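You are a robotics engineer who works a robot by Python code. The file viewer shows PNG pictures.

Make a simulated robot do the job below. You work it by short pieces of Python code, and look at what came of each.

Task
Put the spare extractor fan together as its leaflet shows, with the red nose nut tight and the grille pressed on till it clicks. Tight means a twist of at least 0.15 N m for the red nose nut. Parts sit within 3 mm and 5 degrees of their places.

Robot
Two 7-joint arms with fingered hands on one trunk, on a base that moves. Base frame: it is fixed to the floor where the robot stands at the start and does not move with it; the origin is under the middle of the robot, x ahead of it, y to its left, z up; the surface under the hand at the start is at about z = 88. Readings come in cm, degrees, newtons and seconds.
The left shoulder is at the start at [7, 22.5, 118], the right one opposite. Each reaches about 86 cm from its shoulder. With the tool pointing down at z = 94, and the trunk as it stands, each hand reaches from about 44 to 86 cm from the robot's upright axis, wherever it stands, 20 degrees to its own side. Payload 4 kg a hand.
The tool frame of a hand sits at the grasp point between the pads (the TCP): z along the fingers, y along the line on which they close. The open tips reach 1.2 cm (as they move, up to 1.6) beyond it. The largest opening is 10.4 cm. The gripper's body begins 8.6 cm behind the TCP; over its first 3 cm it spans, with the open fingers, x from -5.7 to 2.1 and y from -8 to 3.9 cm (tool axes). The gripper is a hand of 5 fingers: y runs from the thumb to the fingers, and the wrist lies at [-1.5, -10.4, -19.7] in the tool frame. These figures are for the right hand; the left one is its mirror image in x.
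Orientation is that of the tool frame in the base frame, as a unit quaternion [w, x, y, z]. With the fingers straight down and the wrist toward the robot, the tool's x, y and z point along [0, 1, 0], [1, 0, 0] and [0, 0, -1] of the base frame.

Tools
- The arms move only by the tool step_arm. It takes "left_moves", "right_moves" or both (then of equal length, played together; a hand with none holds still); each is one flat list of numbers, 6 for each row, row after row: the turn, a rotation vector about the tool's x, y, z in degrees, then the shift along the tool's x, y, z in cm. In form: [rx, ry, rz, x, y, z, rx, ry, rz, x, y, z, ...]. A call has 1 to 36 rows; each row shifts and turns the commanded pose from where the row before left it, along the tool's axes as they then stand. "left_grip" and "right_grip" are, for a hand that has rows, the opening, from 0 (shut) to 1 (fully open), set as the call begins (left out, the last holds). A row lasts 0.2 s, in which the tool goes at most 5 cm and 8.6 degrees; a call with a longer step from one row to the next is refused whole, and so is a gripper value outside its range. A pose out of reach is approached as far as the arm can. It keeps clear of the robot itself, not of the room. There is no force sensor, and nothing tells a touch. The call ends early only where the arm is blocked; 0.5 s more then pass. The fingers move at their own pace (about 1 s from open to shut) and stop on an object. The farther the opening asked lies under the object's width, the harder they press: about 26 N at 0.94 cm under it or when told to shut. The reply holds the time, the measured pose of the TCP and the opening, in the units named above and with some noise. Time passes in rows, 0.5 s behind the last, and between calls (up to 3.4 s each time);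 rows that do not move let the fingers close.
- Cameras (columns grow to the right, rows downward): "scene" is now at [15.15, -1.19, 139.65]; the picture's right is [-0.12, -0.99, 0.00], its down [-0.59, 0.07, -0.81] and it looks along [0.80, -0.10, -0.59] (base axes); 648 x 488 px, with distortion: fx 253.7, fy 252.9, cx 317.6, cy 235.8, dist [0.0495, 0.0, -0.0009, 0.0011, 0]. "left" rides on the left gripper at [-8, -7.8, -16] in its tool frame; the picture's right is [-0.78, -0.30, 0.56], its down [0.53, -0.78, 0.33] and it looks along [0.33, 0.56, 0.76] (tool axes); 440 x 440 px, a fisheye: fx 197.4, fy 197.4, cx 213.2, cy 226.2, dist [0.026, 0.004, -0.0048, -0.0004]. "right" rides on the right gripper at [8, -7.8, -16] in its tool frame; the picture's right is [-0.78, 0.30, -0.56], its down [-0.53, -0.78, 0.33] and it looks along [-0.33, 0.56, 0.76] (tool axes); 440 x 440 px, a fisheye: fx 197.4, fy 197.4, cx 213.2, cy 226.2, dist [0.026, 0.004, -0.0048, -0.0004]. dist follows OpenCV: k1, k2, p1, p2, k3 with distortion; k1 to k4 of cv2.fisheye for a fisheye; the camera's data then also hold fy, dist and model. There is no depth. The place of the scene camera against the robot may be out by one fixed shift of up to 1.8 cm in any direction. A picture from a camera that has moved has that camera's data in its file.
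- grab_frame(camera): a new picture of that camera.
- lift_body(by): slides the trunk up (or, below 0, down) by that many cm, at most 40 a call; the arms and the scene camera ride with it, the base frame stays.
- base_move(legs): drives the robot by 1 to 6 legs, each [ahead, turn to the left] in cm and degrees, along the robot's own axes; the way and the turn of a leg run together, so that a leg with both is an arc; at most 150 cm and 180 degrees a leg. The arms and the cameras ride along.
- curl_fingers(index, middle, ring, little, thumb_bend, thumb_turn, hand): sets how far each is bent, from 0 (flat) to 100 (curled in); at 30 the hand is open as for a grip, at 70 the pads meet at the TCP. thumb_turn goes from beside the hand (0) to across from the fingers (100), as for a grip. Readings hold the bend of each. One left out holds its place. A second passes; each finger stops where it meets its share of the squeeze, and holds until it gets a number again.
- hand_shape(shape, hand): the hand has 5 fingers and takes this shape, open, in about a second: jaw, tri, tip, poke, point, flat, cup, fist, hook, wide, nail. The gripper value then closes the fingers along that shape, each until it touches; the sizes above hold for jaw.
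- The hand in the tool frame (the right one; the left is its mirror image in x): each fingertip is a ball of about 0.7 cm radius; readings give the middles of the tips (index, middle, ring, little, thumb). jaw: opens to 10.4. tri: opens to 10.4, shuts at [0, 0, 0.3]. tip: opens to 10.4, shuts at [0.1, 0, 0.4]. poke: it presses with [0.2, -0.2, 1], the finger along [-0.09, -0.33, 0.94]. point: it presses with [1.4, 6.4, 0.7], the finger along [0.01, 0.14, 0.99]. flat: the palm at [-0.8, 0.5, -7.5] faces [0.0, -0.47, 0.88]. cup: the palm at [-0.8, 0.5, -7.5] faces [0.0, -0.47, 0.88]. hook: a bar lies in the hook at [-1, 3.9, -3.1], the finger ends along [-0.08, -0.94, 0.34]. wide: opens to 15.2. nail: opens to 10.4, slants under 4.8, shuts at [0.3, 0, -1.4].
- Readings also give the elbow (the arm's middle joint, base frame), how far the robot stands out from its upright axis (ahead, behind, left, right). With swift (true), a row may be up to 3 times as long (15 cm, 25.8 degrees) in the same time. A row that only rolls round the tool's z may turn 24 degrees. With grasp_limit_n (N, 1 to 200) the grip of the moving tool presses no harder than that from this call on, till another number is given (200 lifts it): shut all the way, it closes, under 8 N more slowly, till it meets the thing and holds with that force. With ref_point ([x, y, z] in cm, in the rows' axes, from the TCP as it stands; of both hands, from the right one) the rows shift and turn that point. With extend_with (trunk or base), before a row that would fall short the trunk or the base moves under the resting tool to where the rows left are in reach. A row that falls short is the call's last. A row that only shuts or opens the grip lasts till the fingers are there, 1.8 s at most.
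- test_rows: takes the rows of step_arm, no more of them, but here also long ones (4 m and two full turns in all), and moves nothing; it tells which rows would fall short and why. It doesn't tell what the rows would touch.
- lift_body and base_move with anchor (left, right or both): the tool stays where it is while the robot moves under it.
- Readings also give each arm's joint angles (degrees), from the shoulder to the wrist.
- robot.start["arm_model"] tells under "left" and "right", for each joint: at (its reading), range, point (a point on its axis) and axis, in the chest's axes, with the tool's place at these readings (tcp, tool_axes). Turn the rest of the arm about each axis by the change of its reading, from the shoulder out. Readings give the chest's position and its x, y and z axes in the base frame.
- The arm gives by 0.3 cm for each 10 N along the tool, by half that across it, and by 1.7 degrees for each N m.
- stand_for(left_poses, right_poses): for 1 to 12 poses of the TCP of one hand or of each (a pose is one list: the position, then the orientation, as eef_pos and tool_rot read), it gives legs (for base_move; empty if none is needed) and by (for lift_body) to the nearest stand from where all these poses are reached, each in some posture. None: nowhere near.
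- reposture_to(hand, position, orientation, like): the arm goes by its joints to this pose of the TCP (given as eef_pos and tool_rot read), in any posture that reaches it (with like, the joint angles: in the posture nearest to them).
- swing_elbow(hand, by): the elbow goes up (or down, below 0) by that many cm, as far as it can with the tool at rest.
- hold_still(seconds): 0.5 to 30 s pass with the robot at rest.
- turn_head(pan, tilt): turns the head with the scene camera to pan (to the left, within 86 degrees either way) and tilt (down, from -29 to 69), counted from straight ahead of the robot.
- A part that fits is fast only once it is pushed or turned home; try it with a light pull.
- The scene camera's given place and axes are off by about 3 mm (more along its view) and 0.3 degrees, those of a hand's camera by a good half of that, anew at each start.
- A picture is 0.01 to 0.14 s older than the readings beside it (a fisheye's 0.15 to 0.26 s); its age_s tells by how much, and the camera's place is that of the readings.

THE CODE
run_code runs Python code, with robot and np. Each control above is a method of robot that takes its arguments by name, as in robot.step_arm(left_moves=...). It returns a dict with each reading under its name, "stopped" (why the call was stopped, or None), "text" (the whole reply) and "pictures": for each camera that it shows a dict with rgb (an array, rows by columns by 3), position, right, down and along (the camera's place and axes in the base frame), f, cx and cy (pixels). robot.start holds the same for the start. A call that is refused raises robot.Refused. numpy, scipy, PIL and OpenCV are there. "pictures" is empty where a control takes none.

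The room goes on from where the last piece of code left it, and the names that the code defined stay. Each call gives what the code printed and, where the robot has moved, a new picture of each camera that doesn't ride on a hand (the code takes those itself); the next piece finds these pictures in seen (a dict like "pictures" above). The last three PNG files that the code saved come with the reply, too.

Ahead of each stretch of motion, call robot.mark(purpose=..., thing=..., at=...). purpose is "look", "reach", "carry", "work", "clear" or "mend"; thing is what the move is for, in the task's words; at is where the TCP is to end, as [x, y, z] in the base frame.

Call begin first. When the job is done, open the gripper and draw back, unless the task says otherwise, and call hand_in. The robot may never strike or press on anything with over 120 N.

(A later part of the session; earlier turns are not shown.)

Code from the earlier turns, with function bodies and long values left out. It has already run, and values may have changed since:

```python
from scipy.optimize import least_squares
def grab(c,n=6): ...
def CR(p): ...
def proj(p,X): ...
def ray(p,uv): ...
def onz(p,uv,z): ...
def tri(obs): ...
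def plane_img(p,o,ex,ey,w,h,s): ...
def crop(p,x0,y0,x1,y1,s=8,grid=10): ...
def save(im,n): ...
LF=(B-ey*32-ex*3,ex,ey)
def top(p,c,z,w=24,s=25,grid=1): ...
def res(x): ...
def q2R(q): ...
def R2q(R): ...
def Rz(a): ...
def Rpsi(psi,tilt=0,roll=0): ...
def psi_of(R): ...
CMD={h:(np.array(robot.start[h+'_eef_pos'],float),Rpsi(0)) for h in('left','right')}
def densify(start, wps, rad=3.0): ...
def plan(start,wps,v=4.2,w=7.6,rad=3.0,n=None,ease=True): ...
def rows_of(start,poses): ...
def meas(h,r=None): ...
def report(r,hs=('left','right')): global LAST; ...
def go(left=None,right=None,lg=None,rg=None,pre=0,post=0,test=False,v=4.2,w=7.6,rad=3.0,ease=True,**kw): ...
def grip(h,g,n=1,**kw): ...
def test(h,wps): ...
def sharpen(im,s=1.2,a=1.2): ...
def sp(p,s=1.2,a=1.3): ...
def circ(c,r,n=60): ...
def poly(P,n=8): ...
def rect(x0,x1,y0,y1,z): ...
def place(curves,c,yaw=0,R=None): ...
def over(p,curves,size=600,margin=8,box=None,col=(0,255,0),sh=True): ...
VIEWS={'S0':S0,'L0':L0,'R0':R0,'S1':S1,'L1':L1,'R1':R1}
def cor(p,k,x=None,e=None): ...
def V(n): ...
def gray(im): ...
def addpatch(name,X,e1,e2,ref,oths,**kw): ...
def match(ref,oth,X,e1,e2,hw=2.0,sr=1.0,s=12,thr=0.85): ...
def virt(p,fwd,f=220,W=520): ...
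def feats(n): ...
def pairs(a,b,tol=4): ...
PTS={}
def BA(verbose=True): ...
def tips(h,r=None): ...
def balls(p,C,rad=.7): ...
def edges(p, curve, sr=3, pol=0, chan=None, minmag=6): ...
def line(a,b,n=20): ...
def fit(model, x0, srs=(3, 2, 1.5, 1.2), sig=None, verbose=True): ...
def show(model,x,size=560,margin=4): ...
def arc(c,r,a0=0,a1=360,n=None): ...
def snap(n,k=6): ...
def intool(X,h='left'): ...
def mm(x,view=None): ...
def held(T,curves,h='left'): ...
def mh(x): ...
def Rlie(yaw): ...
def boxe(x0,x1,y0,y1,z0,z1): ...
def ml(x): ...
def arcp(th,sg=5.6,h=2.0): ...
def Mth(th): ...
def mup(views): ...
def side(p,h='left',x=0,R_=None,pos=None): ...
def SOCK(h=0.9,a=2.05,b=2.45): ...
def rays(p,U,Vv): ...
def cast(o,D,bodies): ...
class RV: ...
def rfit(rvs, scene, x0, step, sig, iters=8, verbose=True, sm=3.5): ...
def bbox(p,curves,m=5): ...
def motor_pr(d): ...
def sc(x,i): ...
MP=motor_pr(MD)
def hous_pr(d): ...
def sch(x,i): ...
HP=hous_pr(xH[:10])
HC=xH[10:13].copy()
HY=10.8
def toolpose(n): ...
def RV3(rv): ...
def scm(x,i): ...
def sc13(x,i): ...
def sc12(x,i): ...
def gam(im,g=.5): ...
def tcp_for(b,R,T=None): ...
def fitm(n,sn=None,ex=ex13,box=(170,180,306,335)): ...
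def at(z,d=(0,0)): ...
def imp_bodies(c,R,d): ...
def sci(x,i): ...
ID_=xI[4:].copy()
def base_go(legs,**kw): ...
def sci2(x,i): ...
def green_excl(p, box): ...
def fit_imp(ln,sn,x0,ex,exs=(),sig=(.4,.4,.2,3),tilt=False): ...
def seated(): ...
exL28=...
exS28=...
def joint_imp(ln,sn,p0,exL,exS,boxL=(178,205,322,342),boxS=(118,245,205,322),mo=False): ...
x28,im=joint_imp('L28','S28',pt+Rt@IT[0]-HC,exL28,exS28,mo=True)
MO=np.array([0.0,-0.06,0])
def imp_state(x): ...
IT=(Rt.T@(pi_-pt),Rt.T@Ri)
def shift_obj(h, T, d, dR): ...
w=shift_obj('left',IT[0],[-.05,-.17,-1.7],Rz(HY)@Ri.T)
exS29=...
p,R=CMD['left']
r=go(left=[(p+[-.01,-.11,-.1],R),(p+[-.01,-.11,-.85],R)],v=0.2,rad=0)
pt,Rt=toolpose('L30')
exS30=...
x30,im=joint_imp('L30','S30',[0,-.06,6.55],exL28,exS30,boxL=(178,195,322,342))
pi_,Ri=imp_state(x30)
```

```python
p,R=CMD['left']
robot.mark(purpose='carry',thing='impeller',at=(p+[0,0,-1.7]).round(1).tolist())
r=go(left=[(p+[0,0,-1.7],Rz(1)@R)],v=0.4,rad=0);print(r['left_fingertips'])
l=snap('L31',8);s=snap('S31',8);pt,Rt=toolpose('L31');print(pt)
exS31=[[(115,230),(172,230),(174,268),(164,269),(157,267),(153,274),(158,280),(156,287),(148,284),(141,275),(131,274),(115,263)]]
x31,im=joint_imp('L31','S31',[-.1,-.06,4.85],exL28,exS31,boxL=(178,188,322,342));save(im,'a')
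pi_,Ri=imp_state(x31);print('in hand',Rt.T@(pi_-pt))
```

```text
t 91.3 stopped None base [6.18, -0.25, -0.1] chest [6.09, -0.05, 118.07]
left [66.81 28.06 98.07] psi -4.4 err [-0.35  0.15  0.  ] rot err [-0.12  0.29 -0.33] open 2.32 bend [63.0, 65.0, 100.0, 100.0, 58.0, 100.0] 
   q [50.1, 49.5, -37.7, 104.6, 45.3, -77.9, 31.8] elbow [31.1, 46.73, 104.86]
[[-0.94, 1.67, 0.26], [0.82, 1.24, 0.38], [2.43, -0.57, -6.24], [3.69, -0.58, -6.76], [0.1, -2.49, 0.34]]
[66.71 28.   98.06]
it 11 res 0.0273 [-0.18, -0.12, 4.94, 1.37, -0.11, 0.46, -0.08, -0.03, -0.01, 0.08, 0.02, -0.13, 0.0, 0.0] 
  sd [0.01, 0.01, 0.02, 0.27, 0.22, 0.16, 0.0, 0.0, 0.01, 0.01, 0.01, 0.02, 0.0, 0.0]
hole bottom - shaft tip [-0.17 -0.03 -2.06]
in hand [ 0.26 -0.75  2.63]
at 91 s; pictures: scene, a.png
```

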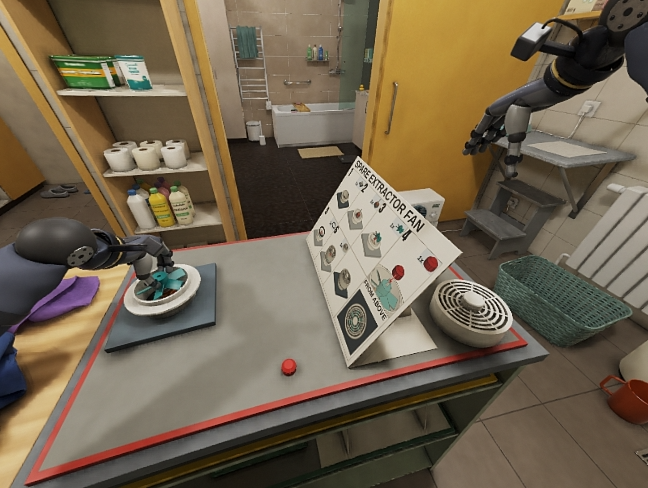

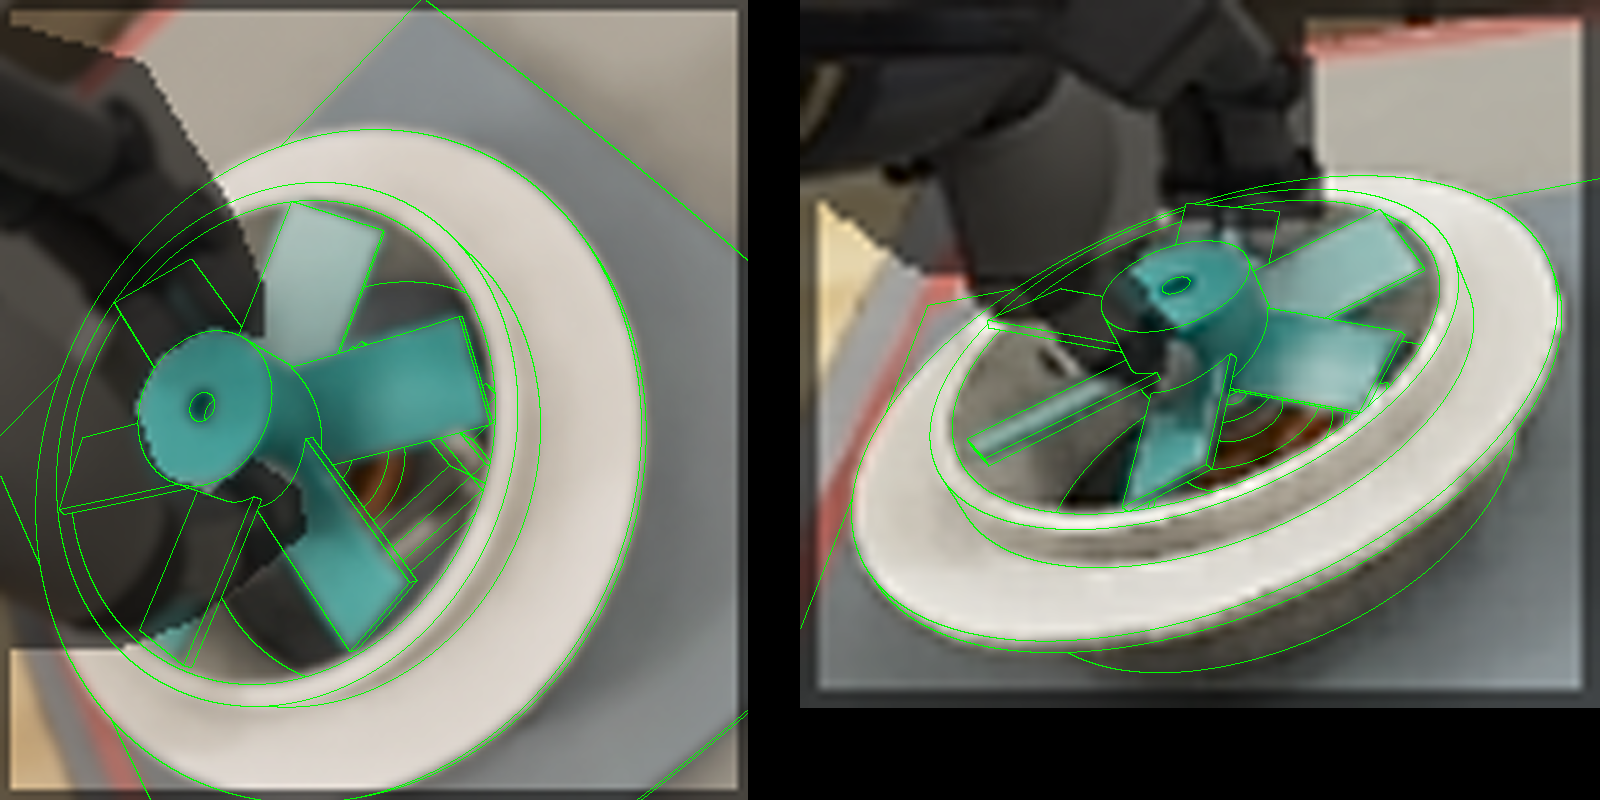

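```python
p,R=CMD['left']
robot.mark(purpose='work',thing='impeller',at=(p+[0,0,-2.05]).round(1).tolist())
r=go(left=[(p+[0.05,0,-2.05],R)],v=0.45,rad=0,post=1);print(r['left_fingertips'])
l=snap('L32',8);s=snap('S32',8);pt,Rt=toolpose('L32');print(pt)
exS32=[[(115,230),(174,230),(177,273),(167,274),(160,272),(156,279),(161,285),(159,292),(151,289),(144,280),(134,279),(115,268)]]
x32,im=joint_imp('L32','S32',[-.15,-.1,3.4],exL28,exS32,boxL=(178,182,322,342));save(im,'a')
pi_,Ri=imp_state(x32);print('in hand',Rt.T@(pi_-pt))
save(crop(sp(l),180,215,280,315,8),'b')
```

```text
t 93.1 stopped None base [6.18, -0.25, -0.1] chest [5.86, 0.05, 118.06]
left [66.84 28.03 96.62] psi -4.3 err [-0.37  0.12  0.6 ] rot err [-0.07 -0.28 -0.25] open 2.21 bend [65.0, 65.0, 100.0, 100.0, 58.0, 100.0] 
   q [48.1, 49.6, -37.9, 104.4, 44.1, -75.8, 32.0] elbow [30.47, 46.79, 104.49]
[[-0.9, 1.51, 0.36], [0.8, 1.44, 0.44], [2.57, -0.53, -6.46], [3.67, -0.55, -7.03], [0.12, -2.42, 0.3]]
[66.81 27.92 96.72]
it 6 res 0.0270 [-0.13, -0.09, 3.5, -0.64, -0.16, -0.07, 0.05, -0.09, 0.03, 0.04, 0.0, -0.07, 0.0, 0.0] 
  sd [0.02, 0.01, 0.03, 0.37, 0.31, 0.21, 0.0, 0.0, 0.01, 0.01, 0.01, 0.02, 0.0, 0.0]
hole bottom - shaft tip [-0.13 -0.04 -3.5 ]
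in hand [ 0.28 -0.69  2.69]
at 93 s; pictures: scene, a.png, b.png
```

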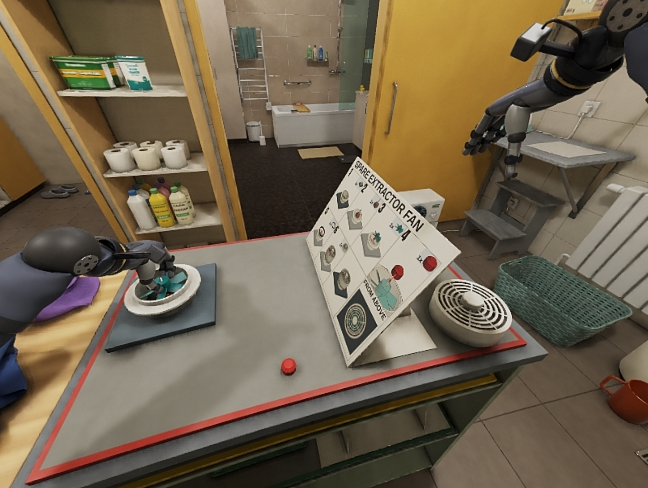

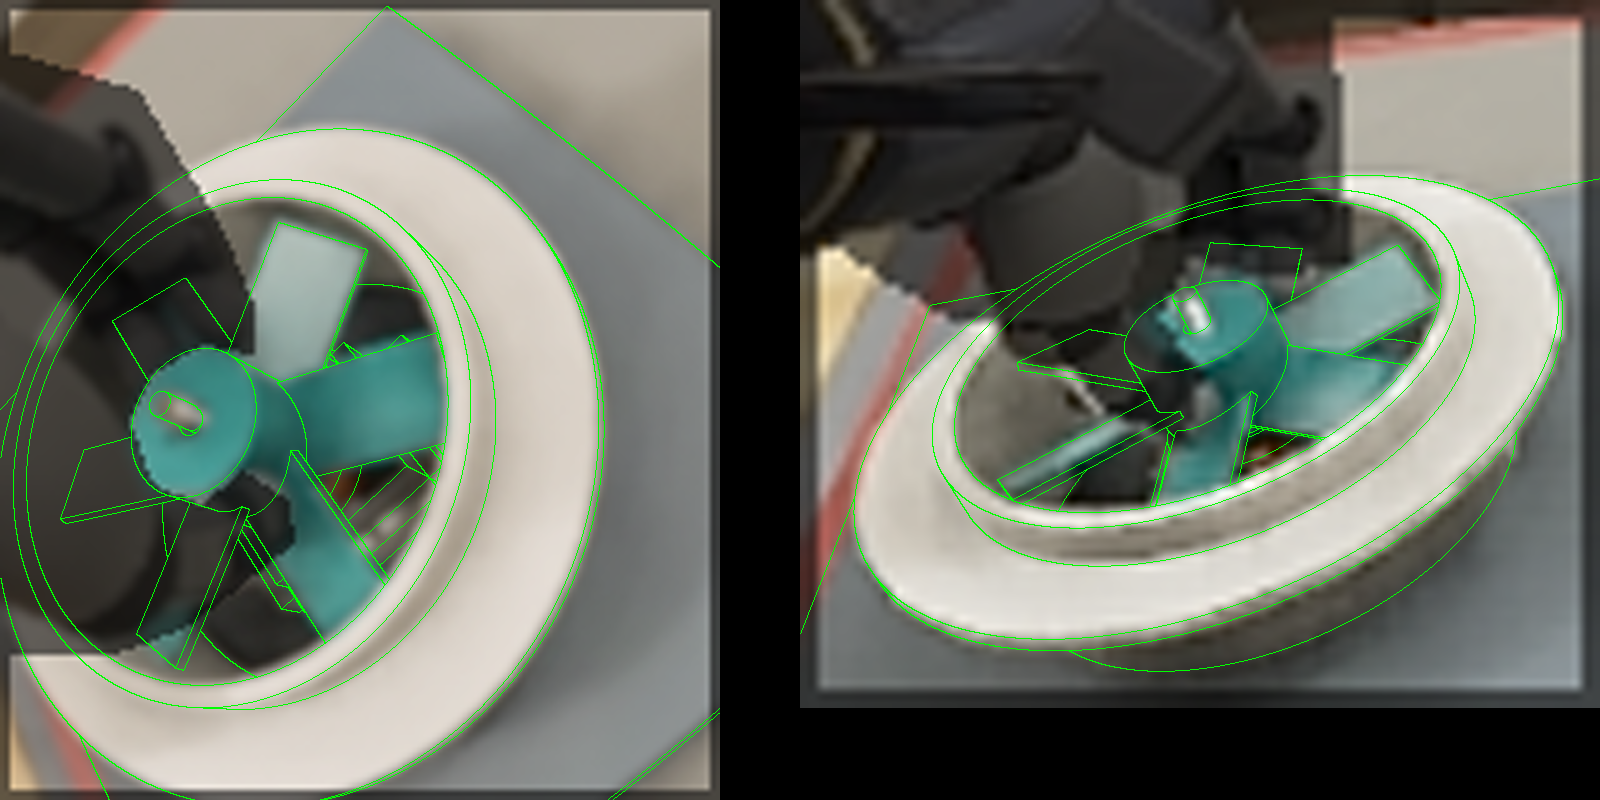

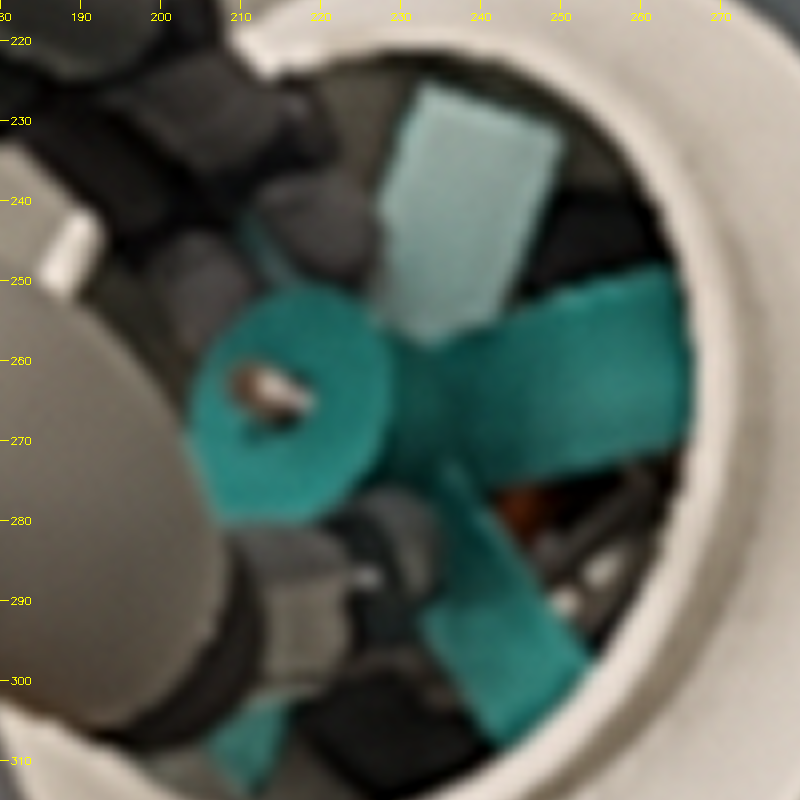

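```python
_cast=cast
def cast(o,D,bodies):
    T=np.full(len(D),1e6,np.float32);ID=np.zeros(len(D),np.int32);k=1
    for c,R,prims in bodies:
        oo=(R.T@(o-np.array(c))).astype(np.float32);d=D@R.astype(np.float32);inv=1/(d+1e-12)
        for pr in prims:
            if pr[0]=='box':
                lo=np.array(pr[1][0::2],np.float32);hi=np.array(pr[1][1::2],np.float32)
                a=(lo-oo)*inv;b=(hi-oo)*inv;tn=np.minimum(a,b);tf=np.maximum(a,b).min(1);t=tn.max(1)
                m=(t<tf)&(t<T)&(t>0);T[m]=t[m];ID[m]=k+tn[m].argmax(1);k+=3
            elif pr[0]=='cone':
                r0,r1,z0,z1=pr[1];A=d[:,0]**2+d[:,1]**2;B=oo[0]*d[:,0]+oo[1]*d[:,1];C=oo[0]**2+oo[1]**2
                t=(z1-oo[2])*inv[:,2];r2=C+2*B*t+A*t*t;m=(r2<r1*r1)&(t<T)&(t>0);T[m]=t[m];ID[m]=k
                sl=(r1-r0)/(z1-z0);q=r0+sl*(oo[2]-z0);e=(sl*d[:,2]).astype(float);A2=A-e*e;B2=B-q*e;C2=C-q*q;ds=B2*B2-A2*C2
                for sg in(-1,1):
                    t=(-B2+sg*np.sqrt(np.maximum(ds,0)))/(A2+1e-12);z=oo[2]+t*d[:,2]
                    m=(ds>0)&(z>z0)&(z<z1)&(t<T)&(t>0);T[m]=t[m];ID[m]=k+1
                k+=2
            else:
                ri,ro,z0,z1=pr[1];A=d[:,0]**2+d[:,1]**2;B=oo[0]*d[:,0]+oo[1]*d[:,1];C=oo[0]**2+oo[1]**2
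                t=(z1-oo[2])*inv[:,2];r2=C+2*B*t+A*t*t;m=(r2<ro*ro)&(r2>=ri*ri)&(t<T)&(t>0);T[m]=t[m];ID[m]=k
                for j,(rr,sg) in enumerate(((ro,-1),(ri,1))):
                    if rr<=0:continue
                    ds=B*B-A*(C-rr*rr);t=(-B+sg*np.sqrt(np.maximum(ds,0)))/A;z=oo[2]+t*d[:,2]
                    m=(ds>0)&(z>z0)&(z<z1)&(t<T)&(t>0);T[m]=t[m];ID[m]=k+1+j
                k+=3
    return ID,k
def nut_pr(d): return [('cyl',(0,d[0],0,d[1])),('cone',(d[0],d[2],d[1],d[3]))]
NC=[circ([47.06,.73,88.7],1.5),circ([47.06,.73,90.5],1.4)]
ns=('L1','L2','L3','S1','S32','R0')
rvn=[RV(V(n),bbox(V(n),NC,5),ss=4) for n in ns]
def scn(x,i): return [([x[4+2*i],x[5+2*i],88.67],np.eye(3),nut_pr(x[:4]))]
xN=rfit(rvn,scn,[1.4,1.2,.9,1.8]+[47.06,.73]*6,[.04]*16,[.3]*4+[.12]*12,iters=10)
save(np.vstack([np.hstack([rvn[i].pic(scn(xN,i),400) for i in ii]) for ii in((0,1,2),(3,4,5))]),'a')
NP=np.array([47.06,.73,88.67])
test('left',[(at(103),Rpsi(-10)),(NP+[0,0,10],Rpsi(-35)),(NP+[0,0,1.8],Rpsi(-35)),(NP+[0,0,10],Rpsi(-35)),(at(101),Rpsi(50))]+[(at(98.5),Rpsi(a)) for a in (60,70,80,90,100,60,20,-20,-60,-90,-100,-110,-120,-130,-140)])
```

```text
it 8 res 0.0183 [1.37, 1.15, 0.86, 1.77, 47.09, 0.74, 47.08, 0.78, 47.13, 0.75, 47.2, 0.8, 47.18, 0.79, 47.15, 0.77] 
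  sd [0.01, 0.03, 0.01, 0.04, 0.02, 0.02, 0.01, 0.02, 0.01, 0.02, 0.02, 0.02, 0.02, 0.02, 0.04, 0.04]
every row is in reach
left fingertips at the last pose, as now bent (base frame): [[64.4, 28.3, 98.2], [65.6, 27.0, 98.1], [68.2, 27.0, 104.9], [69.0, 26.1, 105.5], [68.0, 30.0, 98.2]]
at 93 s; pictures: scene, a.png
```

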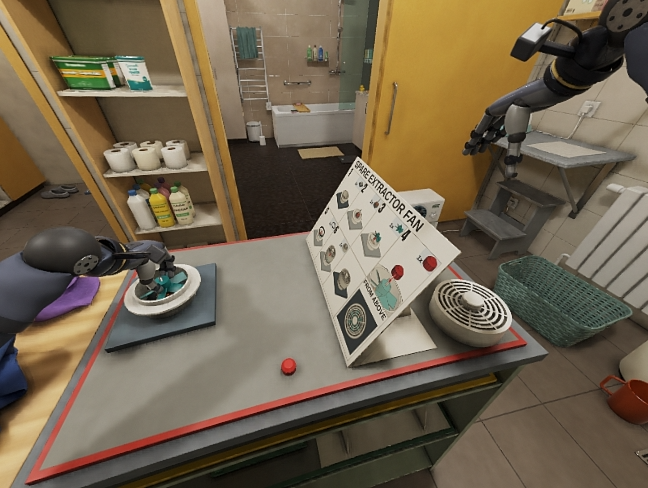

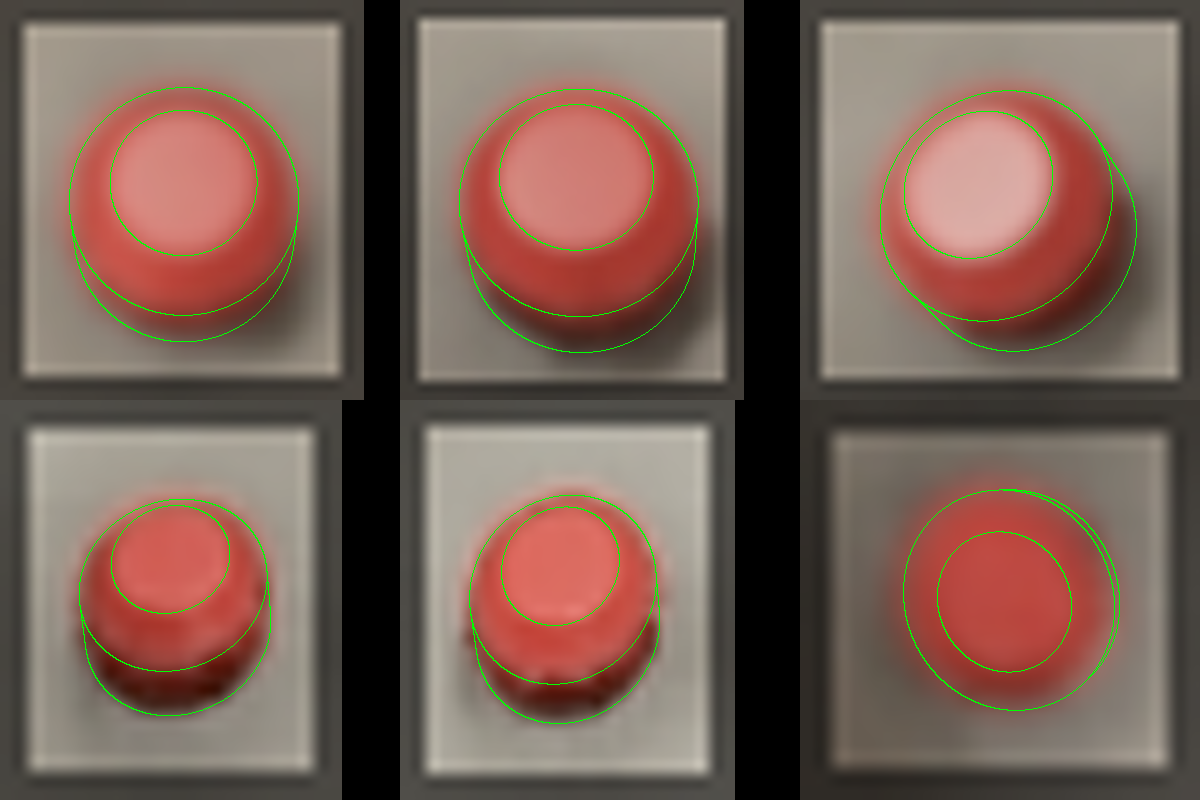

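```python
ND=list(xN[:4]);NPR=nut_pr(ND);NP=np.array([47.12,.76,88.67])
for h in CMD: CMD[h]=(CMD[h][0]+[-.35,.06,0],CMD[h][1])
p,R=CMD['left']
robot.mark(purpose='clear',thing='impeller',at=(p+[0,0,5]).round(1).tolist())
r=go(left=[(p+[0,0,.6],R)],v=0.6)
r=go(left=[(p+[0,0,5.5],R)],lg=0.42,pre=2,v=2.5)
l=snap('L33',6);s=snap('S33',6)
robot.mark(purpose='reach',thing='red nose nut',at=(NP+[0,0,3.8]).round(1).tolist())
r=go(left=[((52,8,100.5),Rpsi(-28)),(NP+[0,0,8],Rpsi(-35)),(NP+[0,0,3.9],Rpsi(-35))],v=4,rad=4);print(r['left_fingertips'])
l=snap('L34',6);s=snap('S34',6);pt,Rt=toolpose('L34');print(pt)
exN=[[(170,215),(170,300),(236,305),(238,285),(232,276),(214,281),(204,268),(203,259),(211,254),(218,248),(226,247),(228,236),(222,215)]]
rv=[RV(l,bbox(l,NC,7),exN,ss=4)]
f=lambda x,i:[(x,np.eye(3),NPR)]
xn=rfit(rv,f,NP,[.04]*3,[.4,.4,.08]);print('nut in tool',Rt.T@(xn-pt))
save(np.hstack([rv[0].pic(f(xn,0),700),crop(sp(l),180,215,280,315,7)]),'a')
save(np.hstack([crop(sp(V('L33')),190,210,320,340,6),crop(s,125,255,205,335,780/80)[:780]]),'b')
```

```text
t 93.7 stopped None base [6.18, -0.25, -0.1] chest [5.88, 0.04, 117.94]
left [66.88 28.03 96.63] psi -4.4 err [0.02 0.06 0.01] rot err [ 0.04  0.29 -0.32] open 2.23 bend [66.0, 65.0, 100.0, 100.0, 58.0, 100.0] 
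   q [48.4, 49.5, -38.0, 104.3, 44.3, -76.3, 31.9] elbow [30.55, 47.1, 104.17]
t 95.8 stopped None base [6.18, -0.25, -0.1] chest [5.93, 0.04, 117.95]
left [ 66.95  27.97 101.59] psi -4.4 err [0.09 0.   0.07] rot err [ 0.04  0.29 -0.32] open 4.44 bend [53.0, 53.0, 95.0, 96.0, 53.0, 100.0] 
   q [54.2, 48.8, -36.5, 104.4, 47.6, -82.4, 30.8] elbow [32.4, 46.81, 105.97]
t 99.1 stopped None base [6.18, -0.25, -0.1] chest [5.91, -0.07, 118.13]
left [47.13  0.93 92.83] psi -34.9 err [0.01 0.17 0.26] rot err [0.04 0.41 0.13] open 4.44 bend [53.0, 53.0, 95.0, 96.0, 53.0, 100.0] 
   q [48.4, 26.7, -60.0, 130.2, 36.5, -92.9, 44.4] elbow [36.42, 35.71, 98.82]
[[-0.82, 2.83, 0.39], [0.97, 2.95, 0.38], [2.5, -0.71, -5.5], [3.69, -0.82, -6.15], [-0.02, -3.06, 0.32]]
[47.14  0.77 92.86]
it 7 res 0.0226 [47.03, 0.7, 88.68] 
  sd [0.04, 0.02, 0.08]
nut in tool [-0.1  -0.03  4.18]
at 99 s; pictures: scene, a.png, b.png
```

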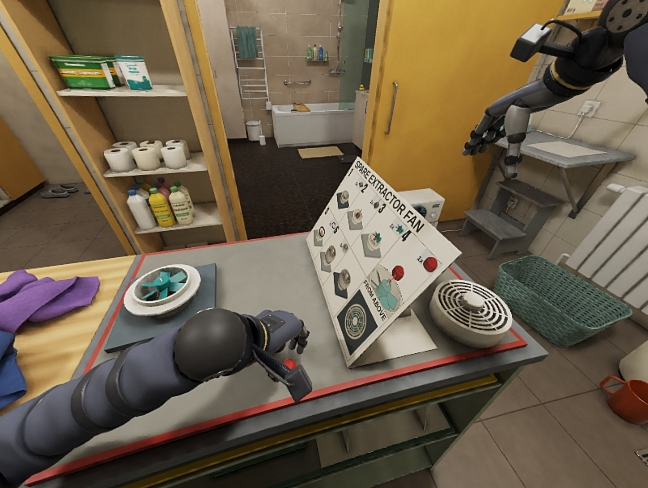

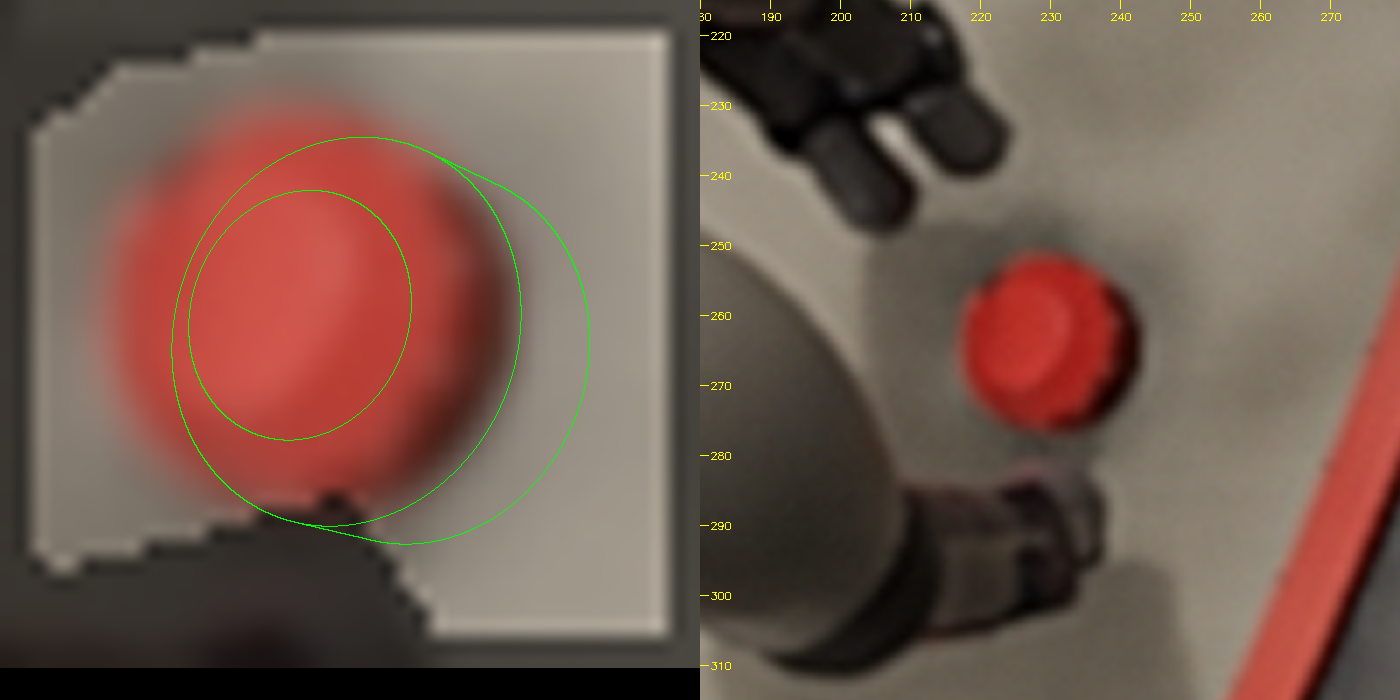

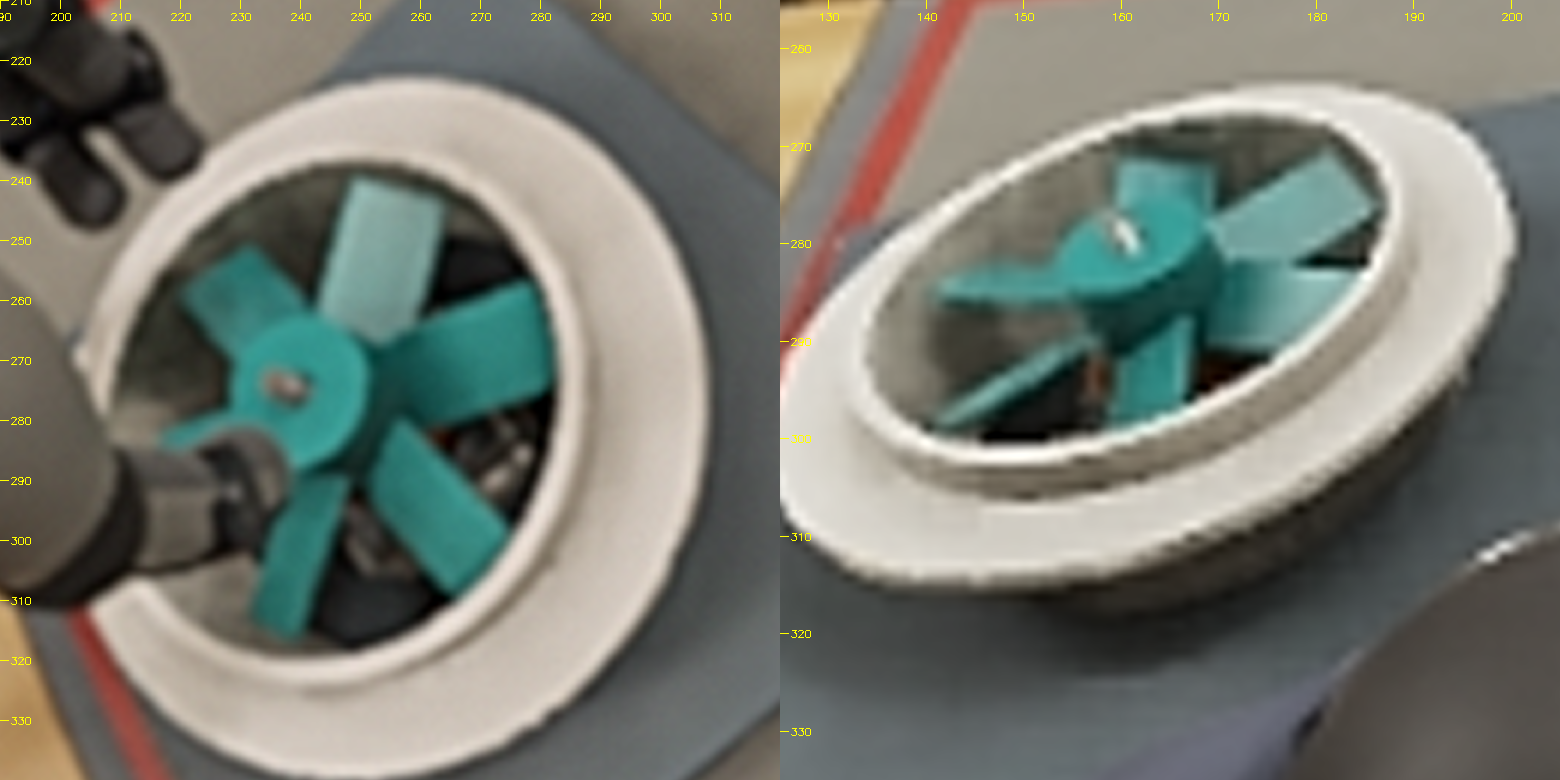

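```python
def redc(p,box):
    x0,y0,x1,y1=[int(b) for b in box];I=p['rgb'][y0:y1,x0:x1].astype(float);w=np.clip((I[...,0]-I[...,1:].max(-1))/(I[...,0]+25)-.3,0,.15)
    U,W=np.meshgrid(np.arange(x0,x1),np.arange(y0,y1));return np.array([(U*w).sum(),(W*w).sum()])/w.sum()
c=onz(l,redc(l,(205,240,255,290)),89.45);print(c)
rv=[RV(l,(208,242,252,286),[[(205,281),(240,279),(240,290),(205,290)],[(205,240),(213,240),(212,250),(205,250)]],ss=4)]
xn=rfit(rv,f,[c[0],c[1],88.67],[.04]*3,[.4,.4,.15],iters=12);print('nut in tool',Rt.T@(xn-pt))
save(rv[0].pic(f(xn,0),600),'a')
```

```text
[47.62  0.78 89.45]
it 4 res 0.0116 [47.59, 0.78, 88.67] 
  sd [0.06, 0.02, 0.1]
nut in tool [0.28 0.39 4.19]
at 99 s; pictures: a.png
```

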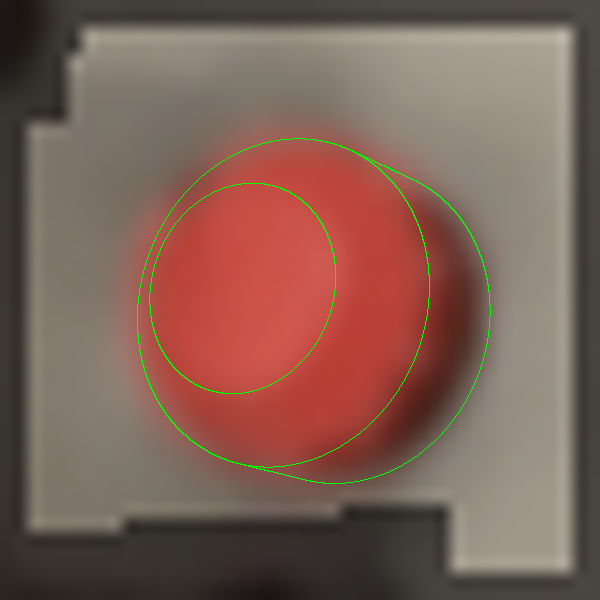

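```python
l=snap('L34',6);print(VIEWS['L34']['age_s'],toolpose('L34')[0],redc(l,(205,240,255,290)))
def resect(n,extra=()):
    X=[];U=[]
    for i in range(27):
        k='lf%d'%i
        if k in PTS:
            u=proj(V(n),PTS[k])
            if np.hypot(u[0]-213,u[1]-226)<200:
                m=match(V('L1'),V(n),PTS[k],LF[1],LF[2],hw=1.8,sr=1.2,thr=.92)
                if m:X.append(PTS[k]);U.append(m[0])
    for a,b_ in extra:X.append(a);U.append(b_)
    X=np.array(X);U=np.array(U);p=V(n)
    def g(x):
        q=cor(p,n[0],np.r_[CR(p)@x[:3],CR(p)@x[3:]]);return np.r_[(proj(q,X)-U).ravel()/.3,x[:3]/.5,x[3:]/.25]
    o=least_squares(g,np.zeros(6),loss='soft_l1');print(len(X),'camera shift',o.x,'med',np.median(np.abs(o.fun[:-6]))*.3);return o.x
resect('L34')
save(crop(sp(l),0,0,440,440,2.2,20),'a')
s=V('S34');print(onz(s,redc(s,(275,355,300,380)),89.6))
```

```text
0.178 [47.14  0.77 92.86] [229.35 264.03]
15 camera shift [-0.26  0.04 -0.19 -0.07 -0.04  0.07] med 0.08884612297993046
[47.69  0.52 89.6 ]
at 99 s; pictures: a.png
```

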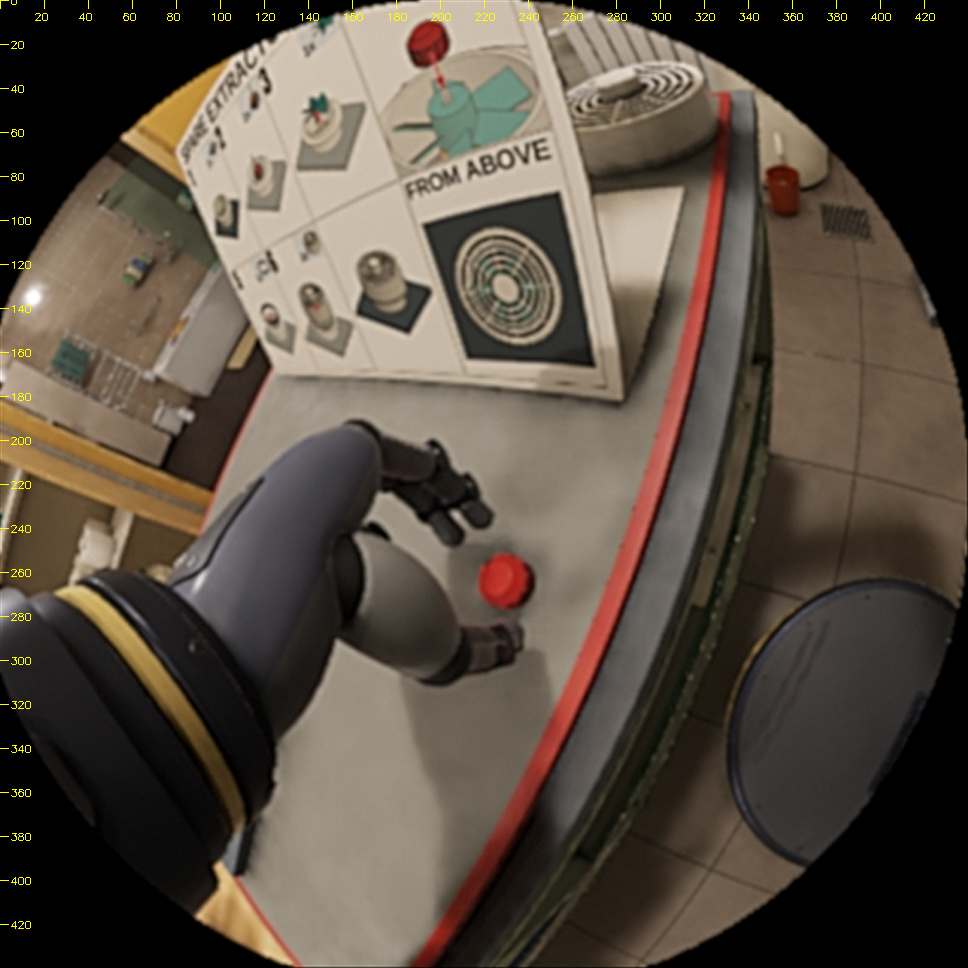

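```python
p,R=CMD['left'];G=p+[0.36,-0.05,-2.15]
robot.mark(purpose='reach',thing='red nose nut',at=G.round(1).tolist())
r=go(left=[(G,R)],lg=0.38,v=1.0);print(r['left_fingertips'])
r=grip('left',0,n=2,grasp_limit_n=7);print(r['left_fingertips'])
l=snap('L35',6);pt,Rt=toolpose('L35');print(pt)
save(crop(sp(l),180,220,270,310,9),'a')
```

```text
t 100.1 stopped None base [6.18, -0.25, -0.1] chest [5.91, -0.06, 118.13]
left [47.47  0.8  90.73] psi -34.9 err [-0.01  0.09  0.31] rot err [-0.06  0.36  0.13] open 3.99 bend [55.0, 55.0, 95.0, 96.0, 54.0, 100.0] 
   q [46.2, 27.5, -61.5, 128.6, 33.9, -89.6, 43.4] elbow [35.57, 36.04, 97.93]
[[-0.92, 2.74, 0.4], [0.93, 2.73, 0.39], [2.5, -0.71, -5.5], [3.66, -0.75, -6.1], [0.06, -2.69, 0.33]]
t 101.8 stopped None base [6.18, -0.25, -0.1] chest [5.91, -0.07, 118.12]
left [47.47  0.81 90.74] psi -34.9 err [-0.01  0.1   0.32] rot err [0.04 0.41 0.13] open 2.08 bend [63.0, 63.0, 97.0, 98.0, 61.0, 100.0] 
   q [46.2, 27.6, -61.5, 128.6, 33.9, -89.6, 43.4] elbow [35.57, 36.04, 97.93]
[[-0.9, 1.6, 0.44], [0.84, 1.61, 0.3], [2.5, -0.71, -5.95], [3.61, -0.82, -6.38], [0.03, -2.0, 0.35]]
[47.36  0.83 90.67]
at 102 s; pictures: scene, a.png
```

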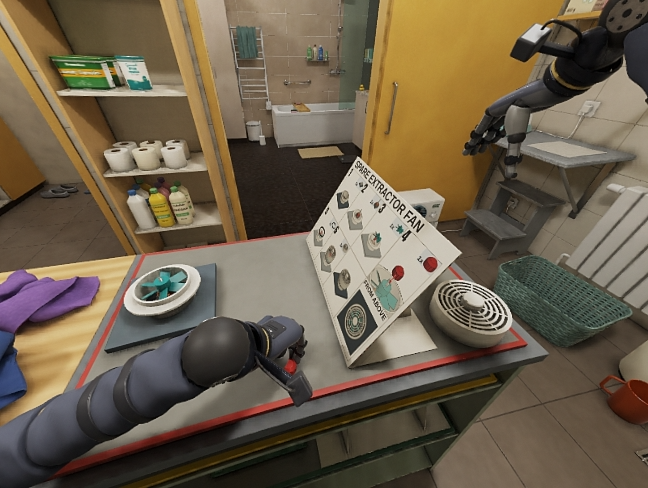

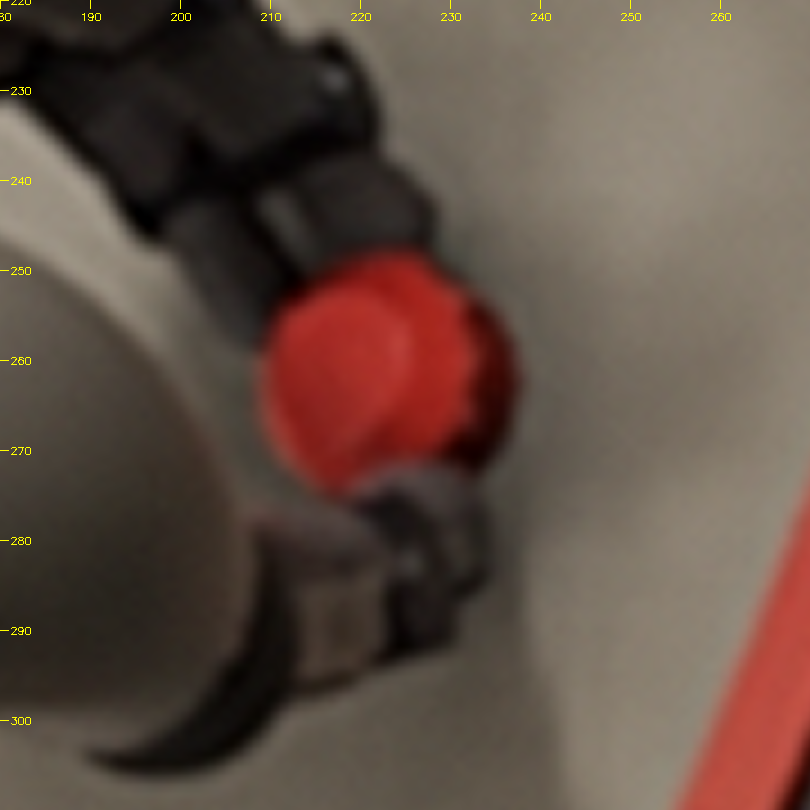

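```python
exN=[[(190,230),(230,230),(230,249),(222,247),(213,251),(208,258),(190,262)],[(200,274),(216,276),(221,271),(231,270),(236,275),(236,290),(200,290)]]
def fit_nut(n,T0,tilt=True,ex=None,sig=(.3,.3,.15,4,4)):
    l=V(n);pt,Rt=toolpose(n);rv=[RV(l,(202,240,245,283),ex or exN,ss=4)]
    def f(x,i):
        R=Rt@RV3([x[3],x[4],0])@np.diag([1,-1,-1.]);return [(pt+Rt@x[:3]-R@[0,0,1.0]+Rt@[0,0,-1.0],R,NPR)]
    x=rfit(rv,f,list(T0)+[0,0],[.04]*3+[1.5 if tilt else 0]*2,sig,iters=12)
    b=f(x,0)[0];T=(Rt.T@(b[0]-pt),Rt.T@b[1]);return T,rv[0].pic(f(x,0),600)
Ta,ia=fit_nut('L35',[0,-.1,1.85],tilt=False)
robot.mark(purpose='carry',thing='red nose nut',at=(G+[0,0,2]).round(1).tolist())
r=go(left=[(G+[0.2,0.2,2.2],R)],v=1.0,post=1);print(r['left_fingertips'])
l=snap('L36',6);Tb,ib=fit_nut('L36',Ta[0]);print(Ta[0],Tb)
save(np.hstack([ia,ib]),'a')
```

```text
it 3 res 0.0126 [-0.03, -0.05, 1.86, 0.0, 0.0] 
  sd [0.05, 0.06, 0.11, 0.0, 0.0]
t 103.0 stopped None base [6.18, -0.25, -0.1] chest [5.91, -0.06, 118.13]
left [47.52  0.98 92.81] psi -34.9 err [-0.16  0.07  0.19] rot err [-0.06  0.36  0.13] open 1.87 bend [63.0, 64.0, 100.0, 100.0, 61.0, 100.0] 
   q [48.4, 26.9, -59.5, 129.4, 36.9, -92.4, 43.6] elbow [36.08, 35.95, 99.08]
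[[-0.88, 1.51, 0.38], [0.74, 1.52, 0.28], [2.52, -0.51, -6.39], [3.71, -0.55, -7.06], [-0.05, -2.08, 0.28]]
it 2 res 0.0137 [-0.05, -0.07, 1.9, -1.11, -0.02] 
  sd [0.05, 0.06, 0.11, 1.86, 1.54]
[-0.03 -0.05  1.86] (array([-0.05, -0.05,  1.9 ]), array([[ 1.  , -0.  ,  0.  ],
       [ 0.  , -1.  , -0.02],
       [ 0.  ,  0.02, -1.  ]]))
at 103 s; pictures: scene, a.png
```

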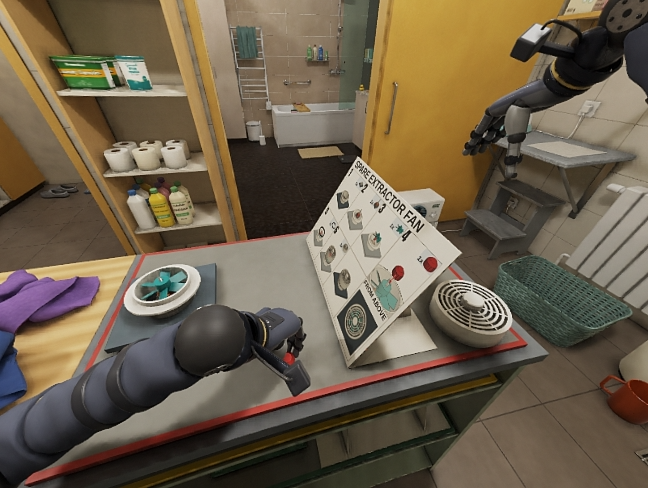

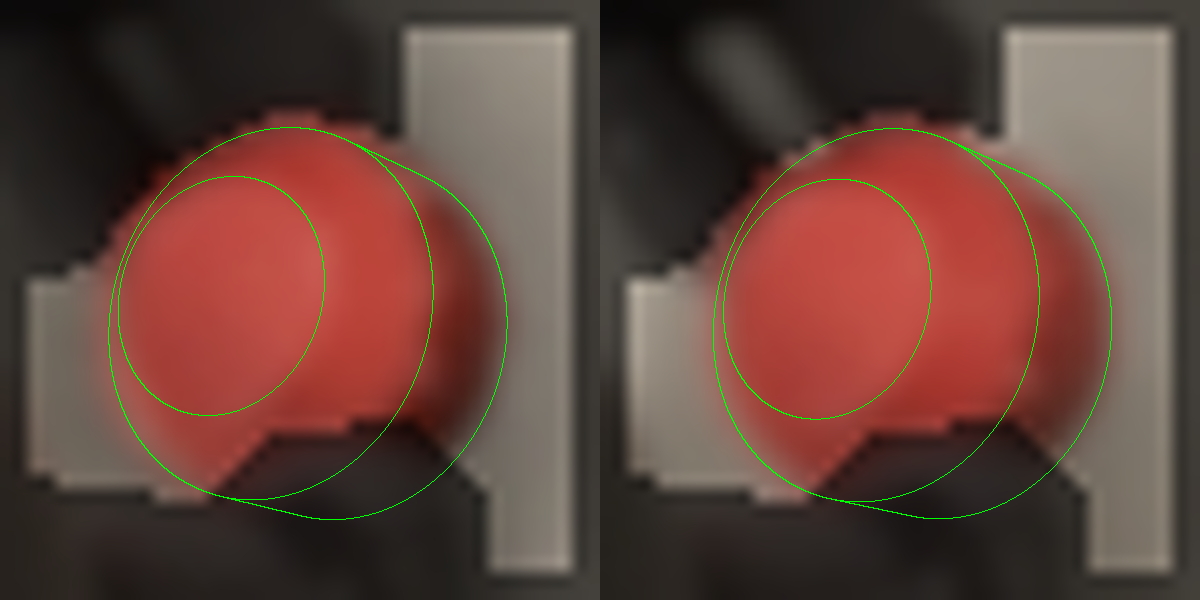

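```python
NT=Tb[0];R80=Rpsi(80)
tg=HC+[-.1,-.08,7+1.2]-R80@NT;print(tg)
robot.mark(purpose='carry',thing='red nose nut',at=tg.round(1).tolist())
r=go(left=[((51,6.5,101),Rpsi(-15)),((64,25,102.5),Rpsi(66)),(tg,R80)],v=3,w=8,rad=4,post=1);print(r['left_fingertips'])
l=snap('L37',8);s=snap('S37',8);pt,Rt=toolpose('L37');print(pt)
def asm(o,mo=(-.08,-.08),yi=0): 
    return imp_bodies(o+[mo[0],mo[1],3.45],Rz(HY+yi),ID_)+[(o+[mo[0],mo[1],0],Rz(HY-90),MP),(o,Rz(HY),HP)]
B=[(pt+Rt@NT,Rt@Tb[1],NPR)]+asm(HC)
save(np.hstack([RV(l,(170,195,320,345),ss=2).pic(B,800),RV(s,(115,235,215,330)).pic(B,800)]),'a')
```

```text
[ 66.36  28.44 100.53]
t 106.9 stopped None base [6.18, -0.25, -0.1] chest [5.9, -0.04, 117.95]
left [ 66.42  28.42 100.6 ] psi 79.6 err [ 0.06 -0.02  0.07] rot err [-0.2   0.36 -0.44] open 1.98 bend [63.0, 64.0, 100.0, 100.0, 60.0, 100.0] 
   q [97.3, 35.4, -97.2, 83.5, 66.0, -109.6, 122.3] elbow [40.47, 39.6, 121.23]
[[-0.88, 1.51, 0.38], [0.74, 1.52, 0.28], [2.5, -0.39, -6.62], [3.76, -0.53, -7.13], [-0.05, -2.08, 0.28]]
[ 66.44  28.6  100.56]
at 107 s; pictures: scene, a.png
```

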